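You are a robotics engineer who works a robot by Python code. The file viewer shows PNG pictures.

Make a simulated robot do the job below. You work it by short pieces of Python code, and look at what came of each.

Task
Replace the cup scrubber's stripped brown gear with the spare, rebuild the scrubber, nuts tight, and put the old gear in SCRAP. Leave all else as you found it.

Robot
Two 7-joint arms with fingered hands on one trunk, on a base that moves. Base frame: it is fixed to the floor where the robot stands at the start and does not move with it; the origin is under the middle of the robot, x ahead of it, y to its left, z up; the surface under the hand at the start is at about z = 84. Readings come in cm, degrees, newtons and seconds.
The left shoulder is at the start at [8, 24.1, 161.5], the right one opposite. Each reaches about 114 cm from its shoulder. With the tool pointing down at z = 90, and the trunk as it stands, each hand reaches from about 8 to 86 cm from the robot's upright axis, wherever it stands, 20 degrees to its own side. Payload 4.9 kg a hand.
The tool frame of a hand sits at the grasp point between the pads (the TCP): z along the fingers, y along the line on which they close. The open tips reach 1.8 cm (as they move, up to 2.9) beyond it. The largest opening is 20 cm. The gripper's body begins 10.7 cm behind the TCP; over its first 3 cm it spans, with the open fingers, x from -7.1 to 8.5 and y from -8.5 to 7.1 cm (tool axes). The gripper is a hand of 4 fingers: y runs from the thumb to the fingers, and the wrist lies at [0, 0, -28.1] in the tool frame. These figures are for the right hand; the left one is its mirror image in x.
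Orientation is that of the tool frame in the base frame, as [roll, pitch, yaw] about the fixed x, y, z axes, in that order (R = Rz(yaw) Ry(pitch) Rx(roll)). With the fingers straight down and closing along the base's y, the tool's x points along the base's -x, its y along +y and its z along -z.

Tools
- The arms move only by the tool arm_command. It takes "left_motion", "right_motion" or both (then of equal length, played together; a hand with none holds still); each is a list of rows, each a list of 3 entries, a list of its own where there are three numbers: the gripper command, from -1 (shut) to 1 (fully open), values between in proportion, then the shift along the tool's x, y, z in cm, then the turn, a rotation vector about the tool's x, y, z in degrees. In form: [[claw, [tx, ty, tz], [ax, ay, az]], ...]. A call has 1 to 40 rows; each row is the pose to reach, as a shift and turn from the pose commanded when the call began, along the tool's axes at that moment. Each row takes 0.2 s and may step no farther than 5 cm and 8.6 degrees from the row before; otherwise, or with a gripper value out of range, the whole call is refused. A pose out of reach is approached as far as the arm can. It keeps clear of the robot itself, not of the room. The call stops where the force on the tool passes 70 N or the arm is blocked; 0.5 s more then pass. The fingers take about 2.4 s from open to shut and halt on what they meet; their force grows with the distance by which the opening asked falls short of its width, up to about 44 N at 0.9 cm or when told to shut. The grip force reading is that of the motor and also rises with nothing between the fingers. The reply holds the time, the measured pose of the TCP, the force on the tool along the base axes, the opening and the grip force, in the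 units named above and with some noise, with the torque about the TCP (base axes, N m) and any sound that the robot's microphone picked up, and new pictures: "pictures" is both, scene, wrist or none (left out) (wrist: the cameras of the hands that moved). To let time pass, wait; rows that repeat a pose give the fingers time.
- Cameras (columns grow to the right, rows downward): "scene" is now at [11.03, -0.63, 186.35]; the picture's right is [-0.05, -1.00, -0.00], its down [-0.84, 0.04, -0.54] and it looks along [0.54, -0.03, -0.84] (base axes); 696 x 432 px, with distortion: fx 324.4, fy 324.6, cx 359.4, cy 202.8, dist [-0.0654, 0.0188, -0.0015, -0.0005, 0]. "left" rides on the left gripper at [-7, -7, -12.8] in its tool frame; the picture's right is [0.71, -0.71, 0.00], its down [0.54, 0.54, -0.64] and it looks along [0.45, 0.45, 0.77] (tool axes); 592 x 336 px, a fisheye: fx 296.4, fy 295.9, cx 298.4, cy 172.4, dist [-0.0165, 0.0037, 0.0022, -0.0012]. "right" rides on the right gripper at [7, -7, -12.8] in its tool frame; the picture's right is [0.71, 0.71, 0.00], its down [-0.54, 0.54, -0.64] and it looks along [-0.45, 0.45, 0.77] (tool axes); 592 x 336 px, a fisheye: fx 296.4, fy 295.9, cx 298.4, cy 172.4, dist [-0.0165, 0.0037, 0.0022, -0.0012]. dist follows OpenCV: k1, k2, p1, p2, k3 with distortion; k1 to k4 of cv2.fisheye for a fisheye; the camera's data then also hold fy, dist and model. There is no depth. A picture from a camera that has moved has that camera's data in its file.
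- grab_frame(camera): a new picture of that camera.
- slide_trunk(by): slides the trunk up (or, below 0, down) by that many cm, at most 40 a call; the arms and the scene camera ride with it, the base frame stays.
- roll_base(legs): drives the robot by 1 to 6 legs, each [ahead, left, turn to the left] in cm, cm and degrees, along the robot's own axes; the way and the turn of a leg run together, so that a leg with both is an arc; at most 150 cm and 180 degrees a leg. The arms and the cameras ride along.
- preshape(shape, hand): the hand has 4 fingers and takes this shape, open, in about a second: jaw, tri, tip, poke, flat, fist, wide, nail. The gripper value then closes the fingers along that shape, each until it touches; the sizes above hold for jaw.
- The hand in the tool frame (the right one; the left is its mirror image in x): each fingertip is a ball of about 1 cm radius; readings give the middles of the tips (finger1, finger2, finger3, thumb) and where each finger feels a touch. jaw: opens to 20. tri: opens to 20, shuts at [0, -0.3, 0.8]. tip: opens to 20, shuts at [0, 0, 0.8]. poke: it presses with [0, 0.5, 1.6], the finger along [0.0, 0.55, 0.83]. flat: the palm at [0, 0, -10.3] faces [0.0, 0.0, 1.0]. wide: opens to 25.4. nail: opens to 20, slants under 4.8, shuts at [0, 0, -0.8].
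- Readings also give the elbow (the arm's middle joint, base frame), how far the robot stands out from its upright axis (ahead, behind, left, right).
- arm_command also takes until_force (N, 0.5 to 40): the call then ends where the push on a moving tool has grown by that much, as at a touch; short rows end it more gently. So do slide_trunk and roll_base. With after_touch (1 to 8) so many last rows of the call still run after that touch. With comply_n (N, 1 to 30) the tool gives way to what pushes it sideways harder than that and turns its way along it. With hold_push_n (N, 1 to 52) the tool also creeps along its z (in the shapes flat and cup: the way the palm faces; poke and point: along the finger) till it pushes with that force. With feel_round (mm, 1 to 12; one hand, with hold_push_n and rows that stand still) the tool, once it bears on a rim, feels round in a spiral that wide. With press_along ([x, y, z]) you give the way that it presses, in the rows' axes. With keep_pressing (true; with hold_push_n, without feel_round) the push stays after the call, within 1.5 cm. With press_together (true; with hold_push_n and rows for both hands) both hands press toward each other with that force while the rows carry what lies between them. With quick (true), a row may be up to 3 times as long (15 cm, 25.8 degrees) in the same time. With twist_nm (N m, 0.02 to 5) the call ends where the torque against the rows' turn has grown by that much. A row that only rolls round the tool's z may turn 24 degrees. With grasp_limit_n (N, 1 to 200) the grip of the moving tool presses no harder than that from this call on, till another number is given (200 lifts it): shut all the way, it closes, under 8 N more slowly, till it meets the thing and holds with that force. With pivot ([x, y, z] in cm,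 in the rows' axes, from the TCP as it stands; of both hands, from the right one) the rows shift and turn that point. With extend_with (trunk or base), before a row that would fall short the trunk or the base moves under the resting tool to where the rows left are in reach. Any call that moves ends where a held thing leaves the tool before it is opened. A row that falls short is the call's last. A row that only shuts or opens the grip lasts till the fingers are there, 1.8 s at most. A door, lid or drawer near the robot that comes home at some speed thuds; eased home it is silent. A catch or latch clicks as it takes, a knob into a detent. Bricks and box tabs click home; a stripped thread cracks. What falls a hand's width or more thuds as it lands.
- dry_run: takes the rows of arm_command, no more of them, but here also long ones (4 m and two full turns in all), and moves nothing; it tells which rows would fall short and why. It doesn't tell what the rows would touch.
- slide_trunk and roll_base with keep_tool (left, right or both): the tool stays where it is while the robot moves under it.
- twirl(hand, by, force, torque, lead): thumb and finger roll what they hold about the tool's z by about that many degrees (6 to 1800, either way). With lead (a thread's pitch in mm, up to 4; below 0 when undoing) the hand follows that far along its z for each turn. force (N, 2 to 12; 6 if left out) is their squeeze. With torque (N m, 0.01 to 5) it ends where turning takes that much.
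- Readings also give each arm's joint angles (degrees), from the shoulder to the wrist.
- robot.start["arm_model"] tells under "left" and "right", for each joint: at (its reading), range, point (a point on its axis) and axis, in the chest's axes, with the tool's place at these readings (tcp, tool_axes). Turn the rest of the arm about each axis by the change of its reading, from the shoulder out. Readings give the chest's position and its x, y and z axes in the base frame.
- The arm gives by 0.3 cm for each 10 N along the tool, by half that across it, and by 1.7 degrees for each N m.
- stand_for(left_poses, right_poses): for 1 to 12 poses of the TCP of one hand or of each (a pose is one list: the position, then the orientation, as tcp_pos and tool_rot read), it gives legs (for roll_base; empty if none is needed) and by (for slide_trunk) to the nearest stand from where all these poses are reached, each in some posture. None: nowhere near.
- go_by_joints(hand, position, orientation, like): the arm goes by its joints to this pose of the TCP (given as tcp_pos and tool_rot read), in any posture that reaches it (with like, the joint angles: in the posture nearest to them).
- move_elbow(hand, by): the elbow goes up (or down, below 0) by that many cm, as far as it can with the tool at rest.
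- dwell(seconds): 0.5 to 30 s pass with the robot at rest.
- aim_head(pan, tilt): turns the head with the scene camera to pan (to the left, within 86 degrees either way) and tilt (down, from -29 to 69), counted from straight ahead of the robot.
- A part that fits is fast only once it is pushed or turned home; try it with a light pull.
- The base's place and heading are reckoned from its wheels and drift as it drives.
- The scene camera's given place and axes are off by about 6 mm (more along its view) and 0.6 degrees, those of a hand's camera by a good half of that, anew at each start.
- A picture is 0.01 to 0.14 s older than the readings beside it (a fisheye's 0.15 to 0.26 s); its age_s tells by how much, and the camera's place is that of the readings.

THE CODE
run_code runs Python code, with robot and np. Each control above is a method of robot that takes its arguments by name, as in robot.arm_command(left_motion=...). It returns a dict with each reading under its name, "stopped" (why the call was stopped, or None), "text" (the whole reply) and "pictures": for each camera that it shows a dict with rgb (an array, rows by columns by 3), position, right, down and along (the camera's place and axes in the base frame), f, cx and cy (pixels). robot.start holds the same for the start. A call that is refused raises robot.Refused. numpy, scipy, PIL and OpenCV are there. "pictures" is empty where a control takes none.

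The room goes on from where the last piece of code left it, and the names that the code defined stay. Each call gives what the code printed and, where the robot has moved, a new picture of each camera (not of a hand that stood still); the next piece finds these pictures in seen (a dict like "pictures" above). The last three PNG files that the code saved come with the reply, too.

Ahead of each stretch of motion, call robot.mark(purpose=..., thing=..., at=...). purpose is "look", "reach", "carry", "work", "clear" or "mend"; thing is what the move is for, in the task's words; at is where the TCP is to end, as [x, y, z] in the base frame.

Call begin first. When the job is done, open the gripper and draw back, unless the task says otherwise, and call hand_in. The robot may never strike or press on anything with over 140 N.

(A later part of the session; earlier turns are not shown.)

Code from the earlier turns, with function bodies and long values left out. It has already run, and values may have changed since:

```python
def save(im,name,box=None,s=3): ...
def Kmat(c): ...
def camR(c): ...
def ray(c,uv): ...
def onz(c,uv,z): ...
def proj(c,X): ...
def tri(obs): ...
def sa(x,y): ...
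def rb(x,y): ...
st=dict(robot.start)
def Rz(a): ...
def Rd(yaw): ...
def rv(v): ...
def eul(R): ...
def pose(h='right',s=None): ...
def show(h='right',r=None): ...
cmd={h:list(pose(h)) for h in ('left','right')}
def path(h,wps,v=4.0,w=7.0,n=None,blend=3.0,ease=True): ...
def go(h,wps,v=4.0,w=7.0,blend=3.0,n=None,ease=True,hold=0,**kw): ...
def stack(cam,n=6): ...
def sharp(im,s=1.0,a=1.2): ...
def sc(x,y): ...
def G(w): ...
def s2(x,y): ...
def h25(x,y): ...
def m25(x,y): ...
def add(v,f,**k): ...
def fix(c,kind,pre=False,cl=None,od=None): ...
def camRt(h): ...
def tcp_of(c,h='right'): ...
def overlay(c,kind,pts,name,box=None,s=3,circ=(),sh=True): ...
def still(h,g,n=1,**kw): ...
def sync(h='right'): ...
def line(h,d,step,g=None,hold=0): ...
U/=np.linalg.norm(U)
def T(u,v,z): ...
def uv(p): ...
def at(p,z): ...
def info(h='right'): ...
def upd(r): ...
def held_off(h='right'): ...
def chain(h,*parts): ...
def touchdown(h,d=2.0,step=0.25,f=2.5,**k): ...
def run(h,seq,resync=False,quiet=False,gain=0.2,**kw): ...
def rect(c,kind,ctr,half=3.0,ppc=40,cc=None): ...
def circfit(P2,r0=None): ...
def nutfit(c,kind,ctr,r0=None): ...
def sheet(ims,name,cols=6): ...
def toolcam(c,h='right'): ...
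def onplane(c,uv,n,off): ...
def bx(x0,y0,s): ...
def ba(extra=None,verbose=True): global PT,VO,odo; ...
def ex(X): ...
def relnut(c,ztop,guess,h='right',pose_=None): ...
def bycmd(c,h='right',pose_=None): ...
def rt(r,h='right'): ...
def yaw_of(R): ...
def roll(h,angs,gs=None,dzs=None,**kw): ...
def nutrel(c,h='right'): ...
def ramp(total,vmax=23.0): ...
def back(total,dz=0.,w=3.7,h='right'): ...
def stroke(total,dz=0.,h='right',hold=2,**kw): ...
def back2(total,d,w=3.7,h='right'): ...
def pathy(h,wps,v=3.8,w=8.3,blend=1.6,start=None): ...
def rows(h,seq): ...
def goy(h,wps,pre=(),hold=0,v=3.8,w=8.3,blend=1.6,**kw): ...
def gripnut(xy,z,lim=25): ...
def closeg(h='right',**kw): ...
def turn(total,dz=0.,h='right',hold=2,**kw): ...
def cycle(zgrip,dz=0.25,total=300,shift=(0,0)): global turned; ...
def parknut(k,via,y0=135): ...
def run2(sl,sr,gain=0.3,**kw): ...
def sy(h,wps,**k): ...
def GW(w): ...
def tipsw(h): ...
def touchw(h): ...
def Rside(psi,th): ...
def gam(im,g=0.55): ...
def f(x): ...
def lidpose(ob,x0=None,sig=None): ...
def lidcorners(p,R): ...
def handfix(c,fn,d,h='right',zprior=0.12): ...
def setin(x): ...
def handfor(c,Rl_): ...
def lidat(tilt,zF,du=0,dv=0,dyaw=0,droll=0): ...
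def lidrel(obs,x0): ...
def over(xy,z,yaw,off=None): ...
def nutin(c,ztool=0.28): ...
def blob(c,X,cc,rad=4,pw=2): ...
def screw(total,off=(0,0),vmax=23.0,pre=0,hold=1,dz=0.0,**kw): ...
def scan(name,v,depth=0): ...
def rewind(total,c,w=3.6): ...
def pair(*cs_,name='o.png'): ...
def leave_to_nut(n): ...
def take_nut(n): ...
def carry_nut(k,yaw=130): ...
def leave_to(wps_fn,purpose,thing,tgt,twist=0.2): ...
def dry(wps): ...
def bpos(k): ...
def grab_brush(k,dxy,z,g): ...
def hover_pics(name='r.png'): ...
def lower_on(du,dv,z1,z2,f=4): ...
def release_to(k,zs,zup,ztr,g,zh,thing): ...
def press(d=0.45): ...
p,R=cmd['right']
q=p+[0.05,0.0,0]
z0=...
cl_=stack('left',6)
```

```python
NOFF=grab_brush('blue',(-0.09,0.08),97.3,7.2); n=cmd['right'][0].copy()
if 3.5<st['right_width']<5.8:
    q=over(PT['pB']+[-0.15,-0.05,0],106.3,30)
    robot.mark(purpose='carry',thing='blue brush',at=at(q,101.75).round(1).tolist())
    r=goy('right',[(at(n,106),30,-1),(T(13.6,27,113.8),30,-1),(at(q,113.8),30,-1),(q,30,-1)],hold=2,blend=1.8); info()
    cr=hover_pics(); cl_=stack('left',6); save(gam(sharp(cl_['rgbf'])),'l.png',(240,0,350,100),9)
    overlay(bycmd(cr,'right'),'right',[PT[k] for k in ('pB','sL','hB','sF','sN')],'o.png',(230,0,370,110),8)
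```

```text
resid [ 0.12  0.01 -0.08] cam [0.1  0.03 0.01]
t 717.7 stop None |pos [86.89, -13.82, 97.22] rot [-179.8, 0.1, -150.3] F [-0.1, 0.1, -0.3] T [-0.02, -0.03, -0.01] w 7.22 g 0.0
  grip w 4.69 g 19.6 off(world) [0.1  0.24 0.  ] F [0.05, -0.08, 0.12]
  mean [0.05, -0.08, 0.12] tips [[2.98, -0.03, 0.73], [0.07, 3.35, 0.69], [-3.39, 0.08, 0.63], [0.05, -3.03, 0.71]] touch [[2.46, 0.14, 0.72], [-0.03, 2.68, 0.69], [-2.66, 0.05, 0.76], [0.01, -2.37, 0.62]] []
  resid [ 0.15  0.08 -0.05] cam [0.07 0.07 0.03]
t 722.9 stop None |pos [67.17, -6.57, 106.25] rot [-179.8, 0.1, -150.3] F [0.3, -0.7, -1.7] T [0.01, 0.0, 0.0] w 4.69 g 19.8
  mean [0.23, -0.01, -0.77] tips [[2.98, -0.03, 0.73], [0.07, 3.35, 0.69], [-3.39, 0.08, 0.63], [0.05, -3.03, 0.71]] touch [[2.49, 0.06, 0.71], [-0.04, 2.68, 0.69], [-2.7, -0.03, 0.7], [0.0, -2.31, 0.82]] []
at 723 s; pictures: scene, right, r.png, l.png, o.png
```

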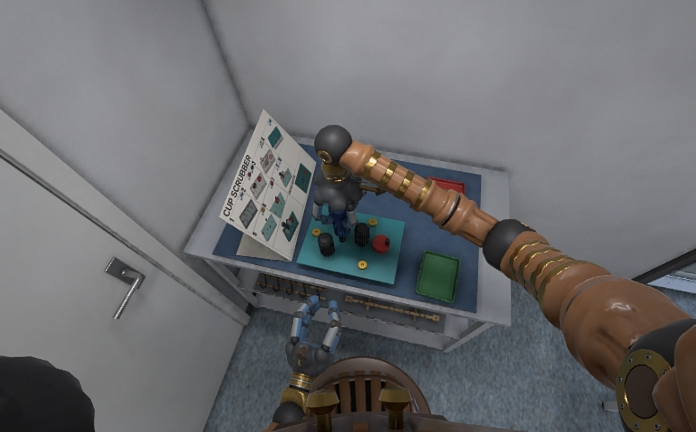

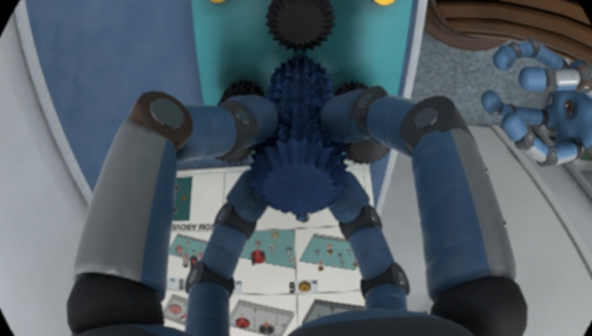

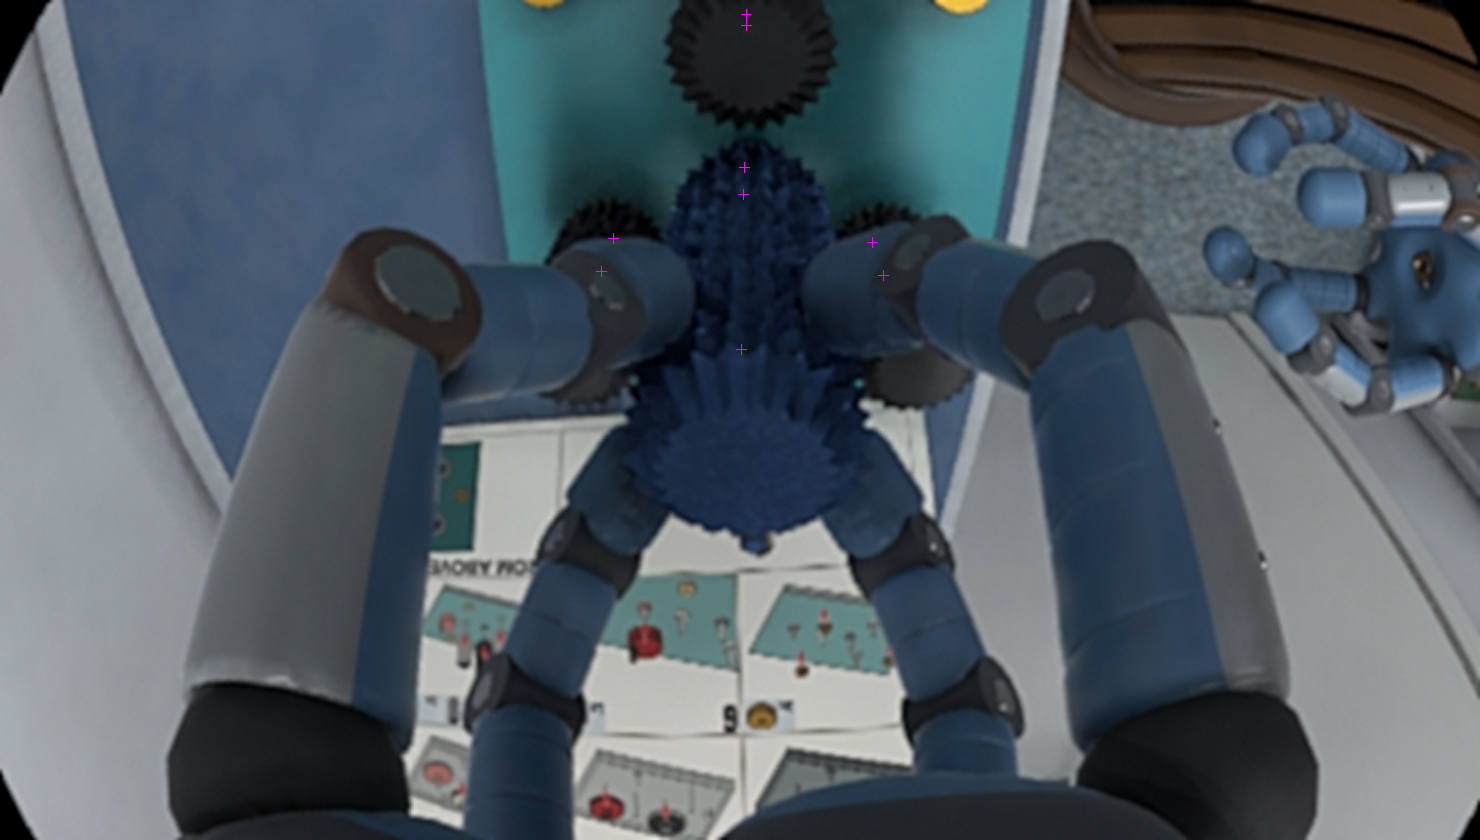

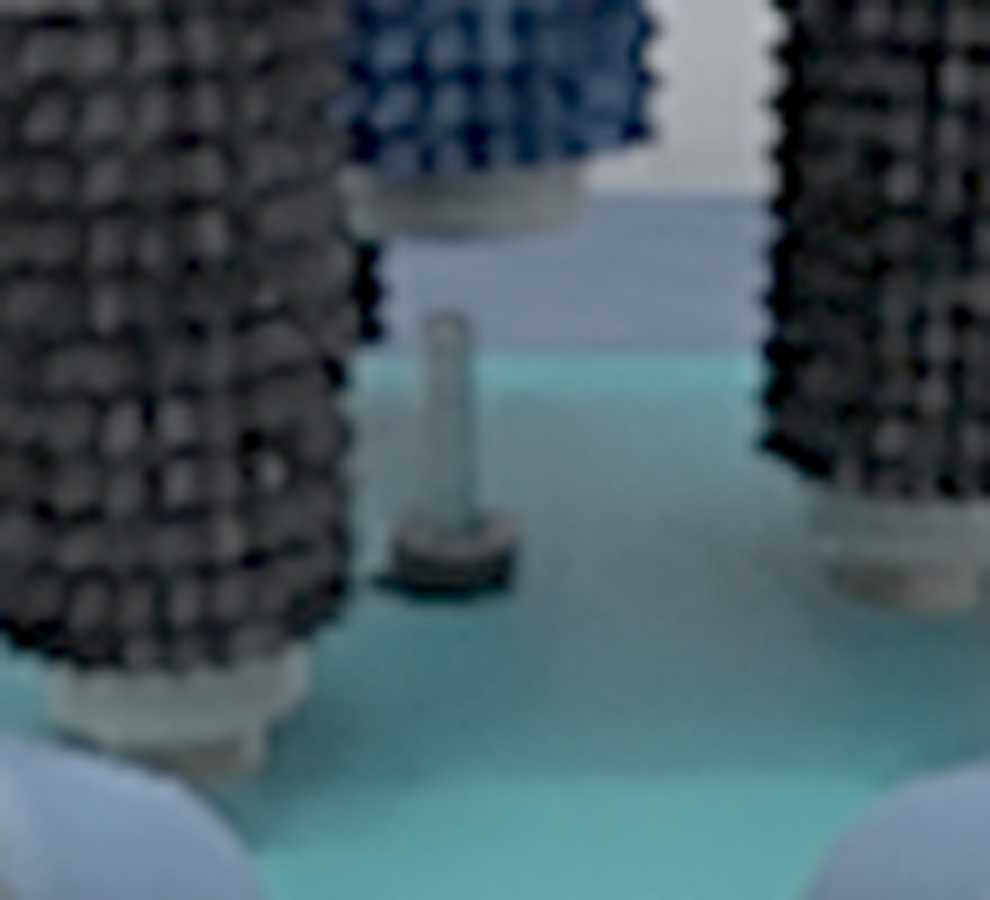

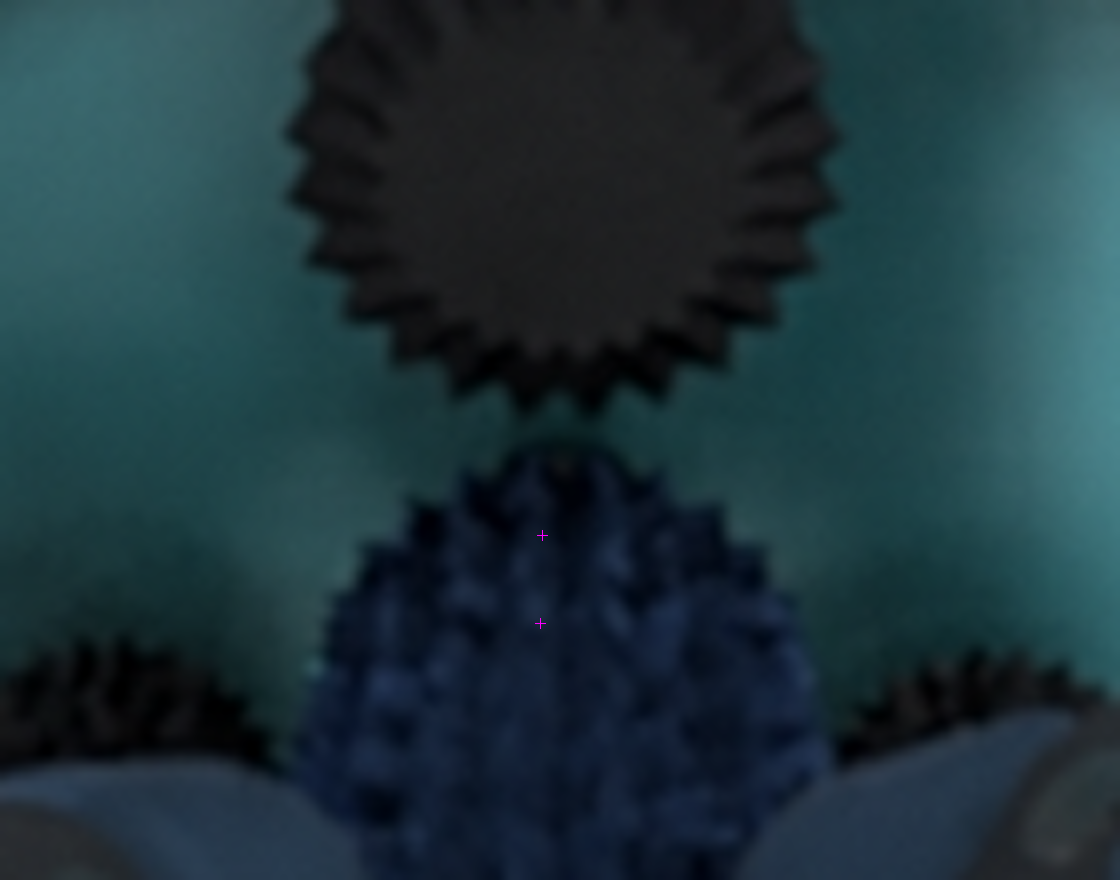

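```python
r=lower_on(-0.28,0.02,105.1,101.4,f=5)
if cmd['right'][0][2]<102.1:
    robot.mark(purpose='work',thing='blue brush',at=cmd['right'][0].round(1).tolist()); z0=press(0.4)
cl_=stack('left',6); save(gam(sharp(cl_['rgbf'])),'l.png',(240,0,350,100),9)
```

```text
t 726.4 stop stopped in row 14 (right hand): the force on the tool changed by as much as was asked; the commanded pose now lies on the row's line, as far along as the tool got |pos [67.25, -6.38, 101.51] rot [-179.8, 0.1, -150.3] F [0.2, -0.2, 0.1] T [0.01, -0.01, 0.01] w 4.62 g 20.3
  mean None tips [[2.63, -0.04, 0.66], [-0.02, 3.05, 0.54], [-3.15, -0.08, 0.59], [0.02, -2.68, 0.56]] touch [[2.33, 0.03, 0.57], [-0.02, 2.7, 0.63], [-2.73, -0.09, 0.66], [0.01, -2.37, 0.61]] []
[ 67.14  -6.37 101.61]
t 727.3 stop None |pos [67.27, -6.39, 101.46] rot [-179.9, 0.3, -150.2] F [-1.3, -0.8, 9.7] T [0.03, 0.01, 0.03] w 4.63 g 20.0
   press [-0.32, -0.1, 8.89] [67.27, -6.39, 101.46]
at 727 s; pictures: scene, right, l.png
```

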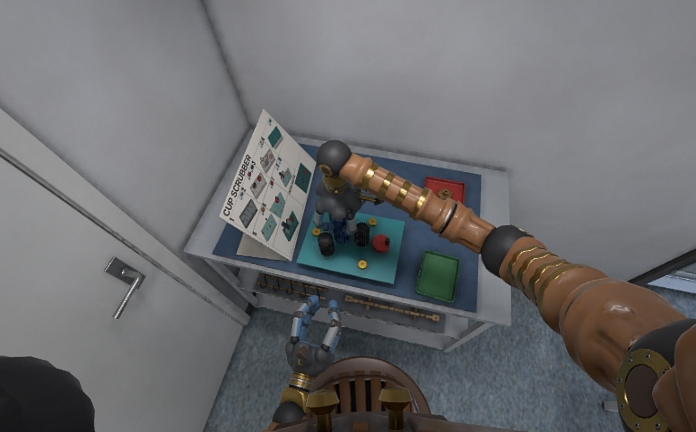

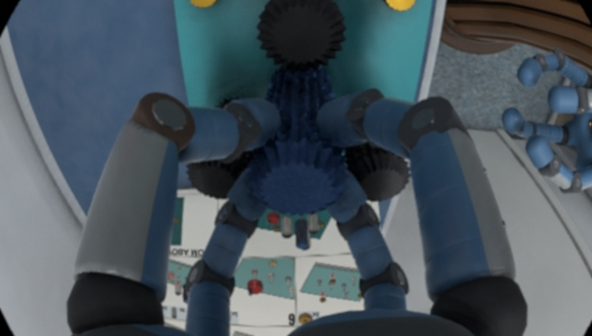

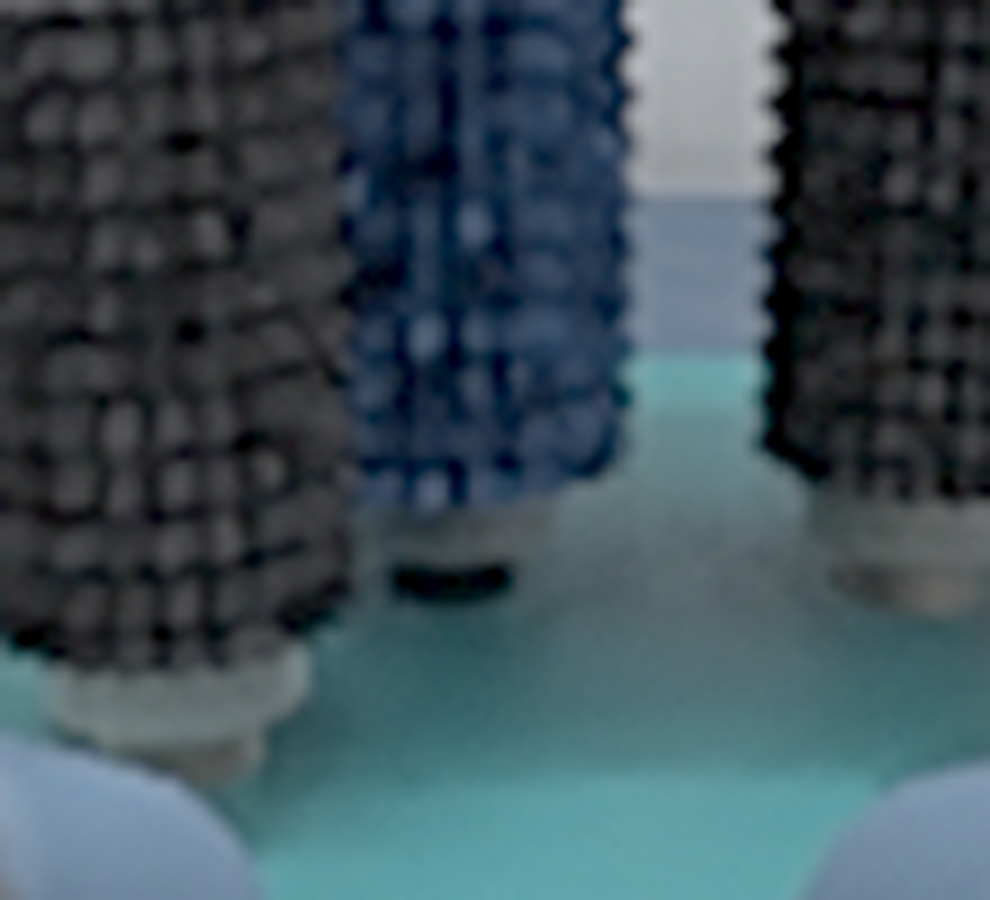

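```python
p,R=cmd['right']; q=at(p,101.6); pe=T(40,4,116)
robot.mark(purpose='clear',thing='cup scrubber',at=pe.round(1).tolist())
run('right',[(at(p,101.4),R,-1),(q,R,-1),(q,R,G(6.0)),(q+[0,0,0.3],R,G(6.2))],gain=0,quiet=True); info()
sr=path('right',[(at(p,107.5),Rd(30),G(7)),(at(p,112)+4*U,Rd(30),G(10)),(pe,Rd(30),1.0)],v=3.5,blend=1.6)
sl=path('left',[(T(11,-18,99),Rside(0,3),0.6)],n=len(sr))
print(robot.dry_run(left_motion=rows('left',sl),right_motion=rows('right',sr))['text'][:300])
r=run2(sl+[sl[-1]]*2,sr+[sr[-1]]*2); print(st['left_elbow'],st['right_elbow'])
cs=stack('scene',8); save(sharp(cs['rgbf']),'s.png',(180,100,530,340),4)
cr=stack('right',5); save(sharp(cr['rgbf']),'r.png',None,2.5)
cl_=stack('left',5); save(sharp(cl_['rgbf']),'l.png',None,2.5)
```

```text
mean None tips [[3.99, -0.01, 0.83], [0.01, 4.14, 0.81], [-3.98, -0.01, 0.75], [0.01, -4.02, 0.82]] touch None []
every row is in reach
left fingertips at the last pose, as now bent (base frame): [[41.2, 4.7, 101.4], [41.0, 4.8, 96.4], [39.6, 0.1, 96.5], [39.8, 0.0, 101.4]]
right fingertips at the last pose, as now bent (base frame): [[49.4, -33.5, 115.1], [50.8, -27.9, 115.1], [56.3, -29.5, 115.1], [54.9, -35.
left resid [ 0.07  0.09 -0.08]
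t 732.5 stop None |pos [39.65, 2.63, 98.92] rot [-94.1, 45.0, -109.2] F [-0.3, -0.1, -0.4] T [-0.02, -0.02, -0.03] w 15.76 g 0.1
right resid [-0.16 -0.36 -0.06]
t 732.5 stop None |pos [52.68, -31.72, 115.94] rot [-179.9, 0.2, -150.2] F [-0.1, -0.5, 0.3] T [-0.03, 0.02, 0.0] w 19.28 g 0.0
[-12.1, 26.37, 129.63] [35.12, -69.06, 140.64]
at 733 s; pictures: scene, right, left, s.png, r.png, l.png
```

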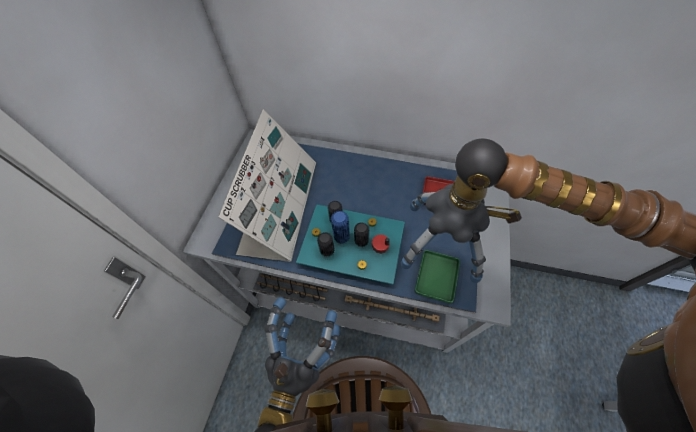

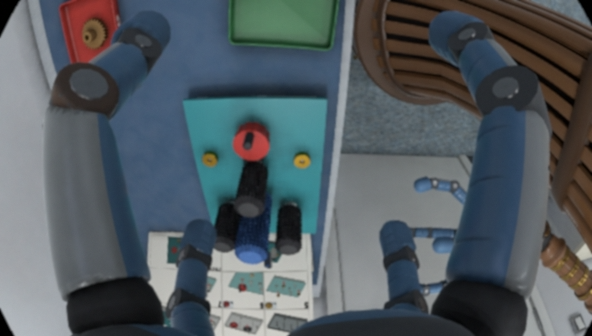

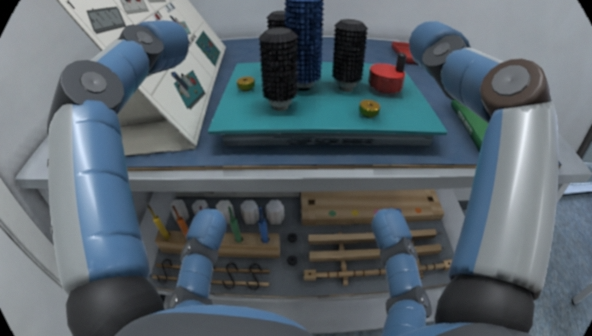

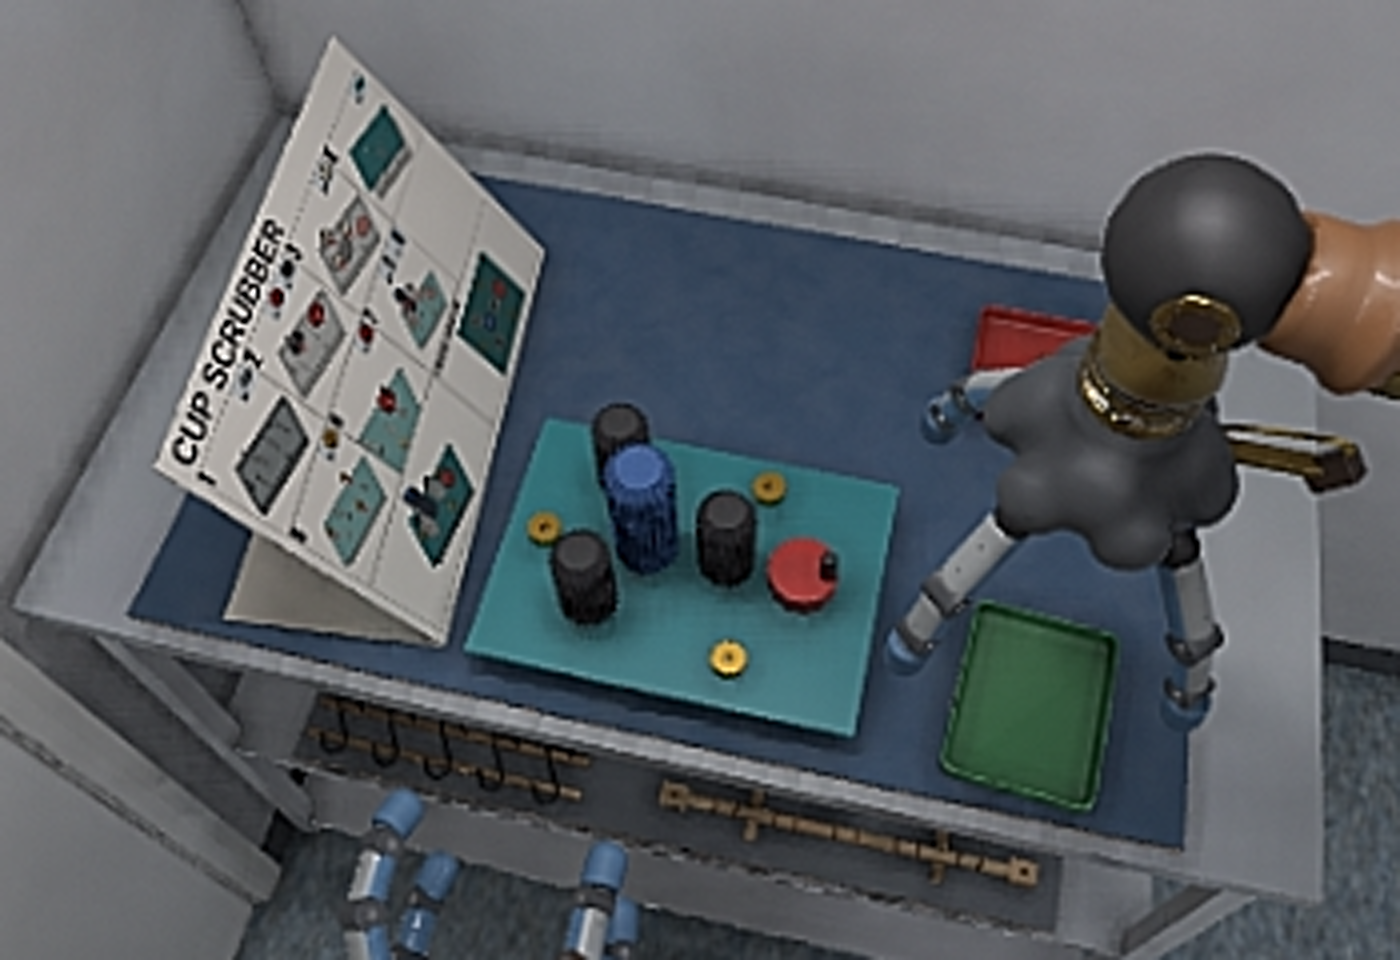

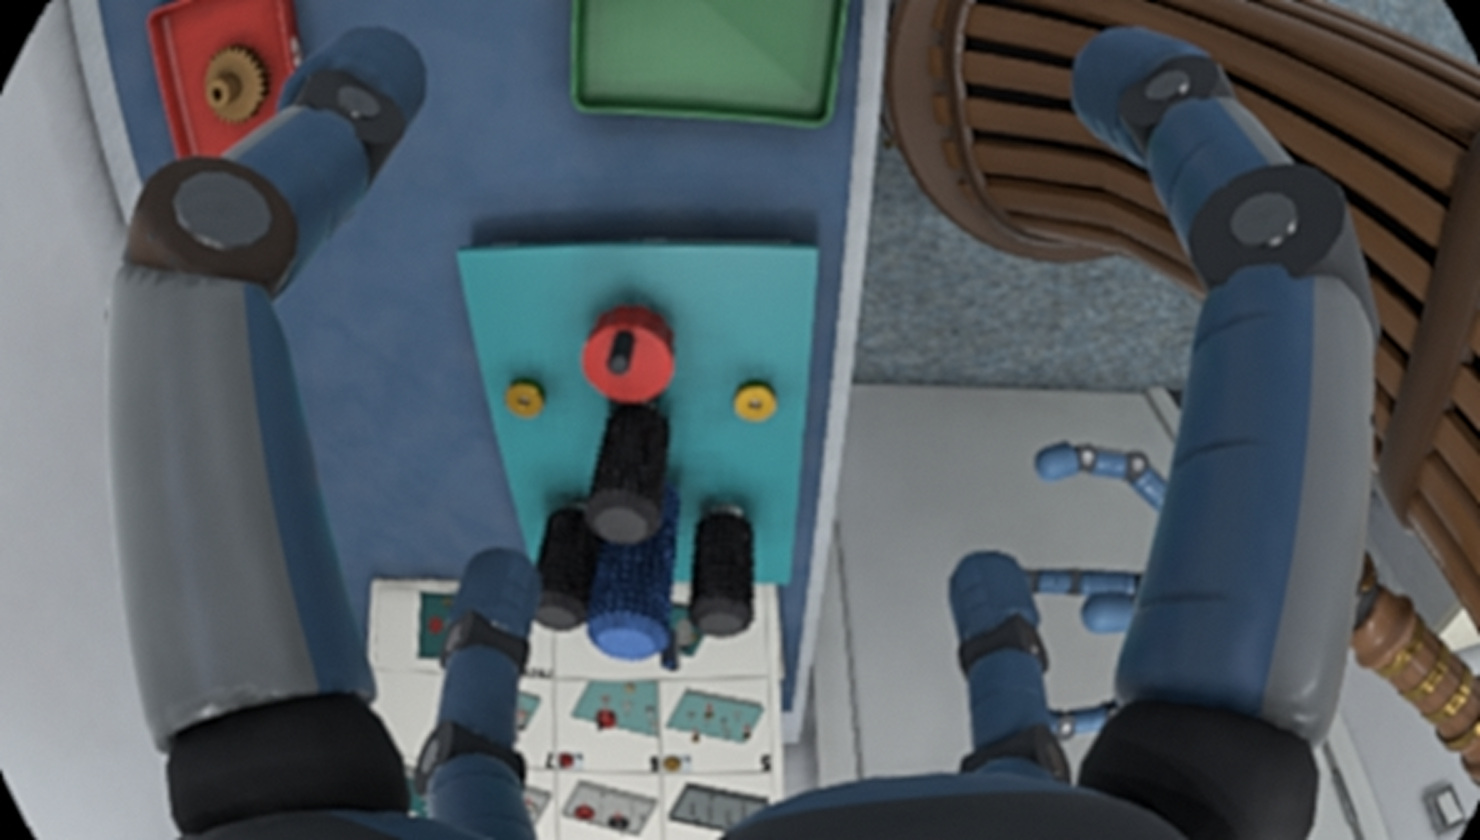

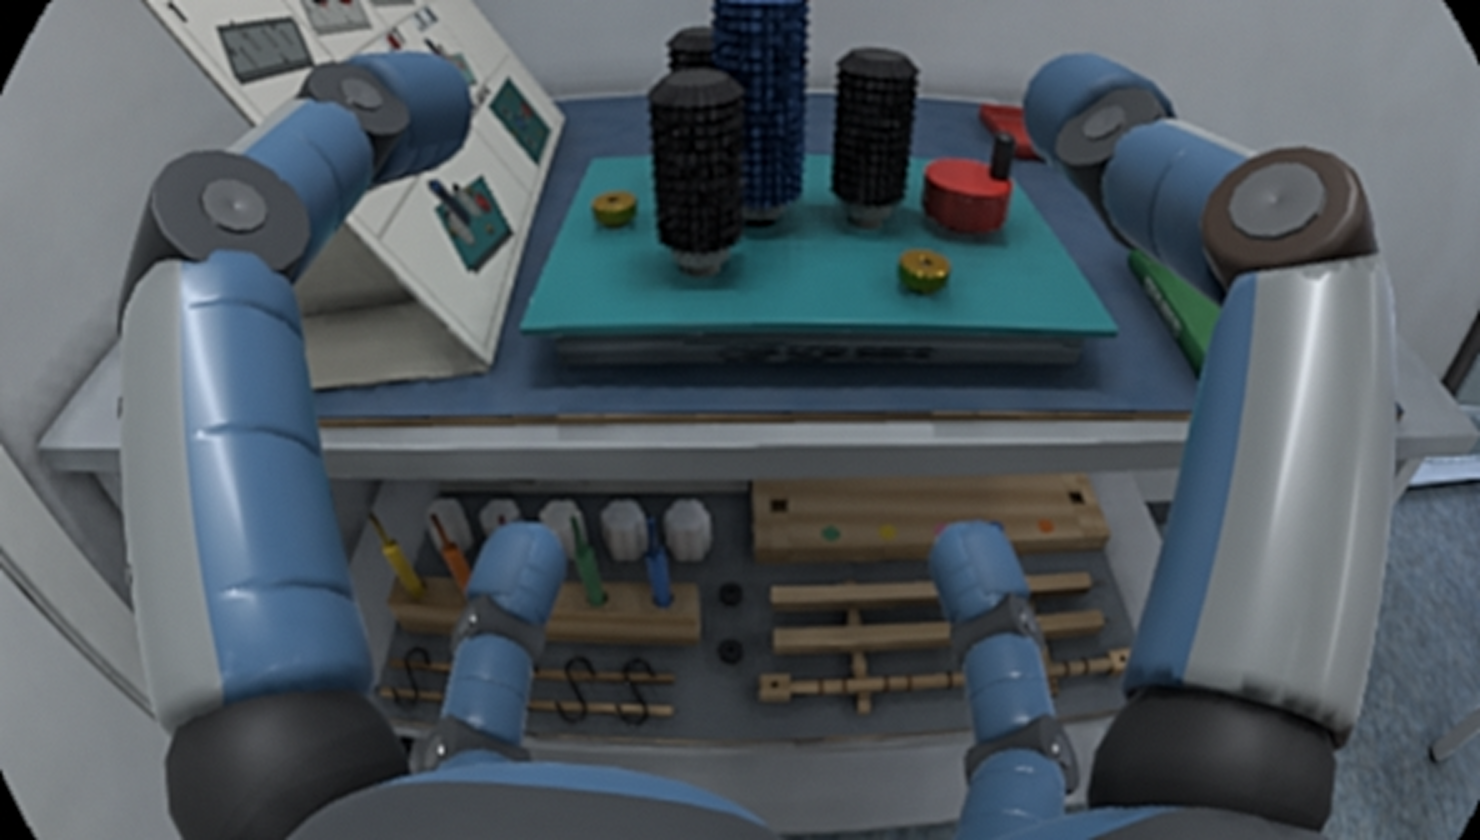

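```python
tops=[at(PT['pNL'],99.6),at(PT['pFL'],99.6),at(PT['pR'],99.6),at(PT['pB'],103.5),at(PT['pC'],91.9)]
pts=tops+[PT[k] for k in ('nF','nL','nN','cNL','cFL','cFR','cNR')]
overlay(cs,'scene',pts,'s.png',(290,190,420,300),7)
overlay(bycmd(cl_,'left'),'left',pts,'l.png',(200,0,460,150),5)
```

```text
at 733 s; pictures: s.png, l.png
```

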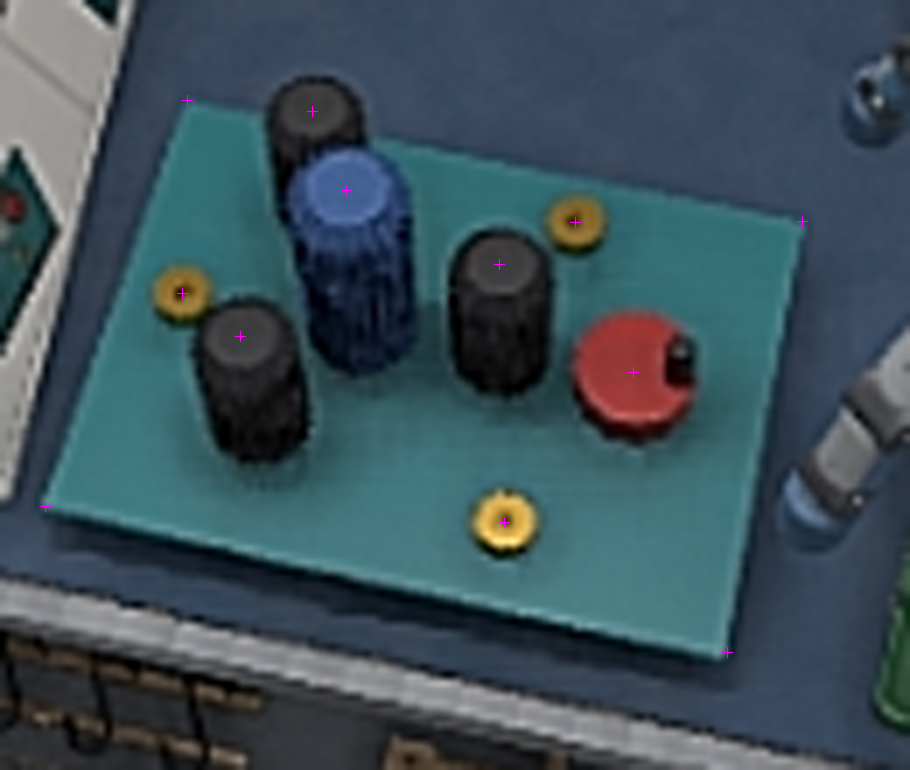

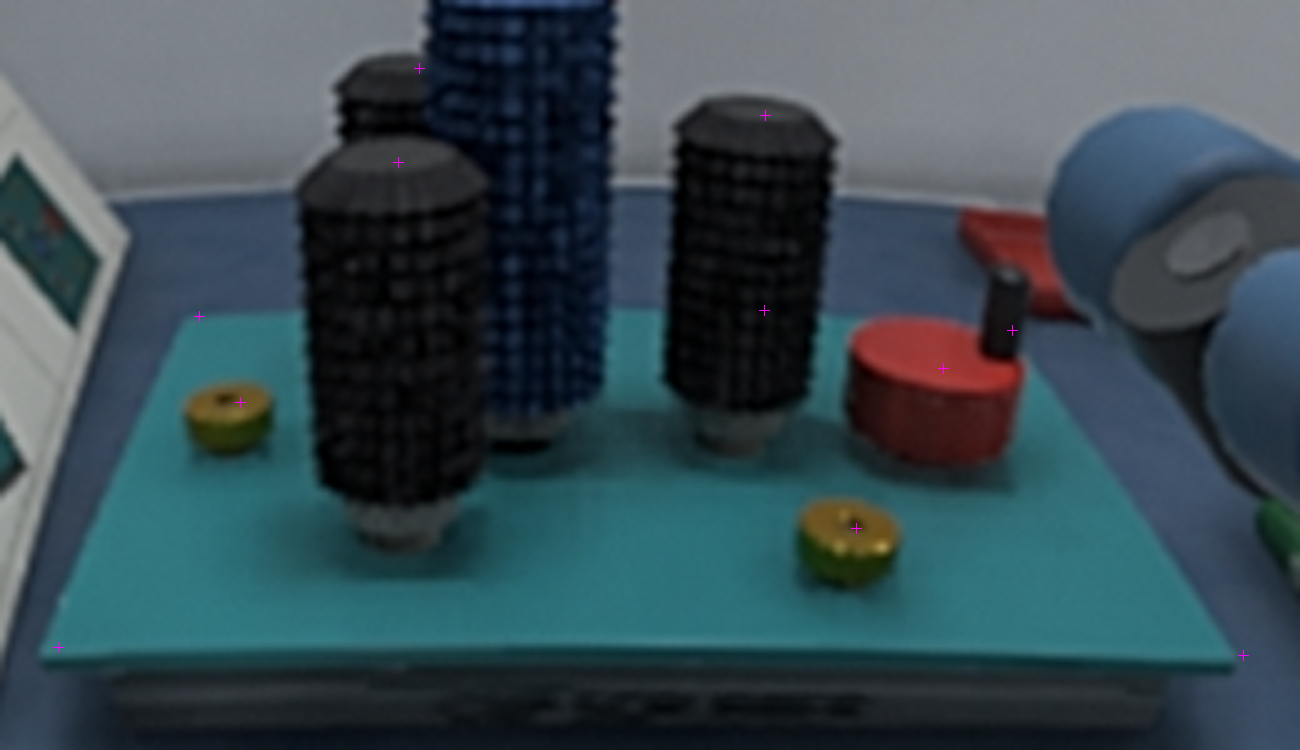

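Request:
hand_in()

```text
Handed in.
```

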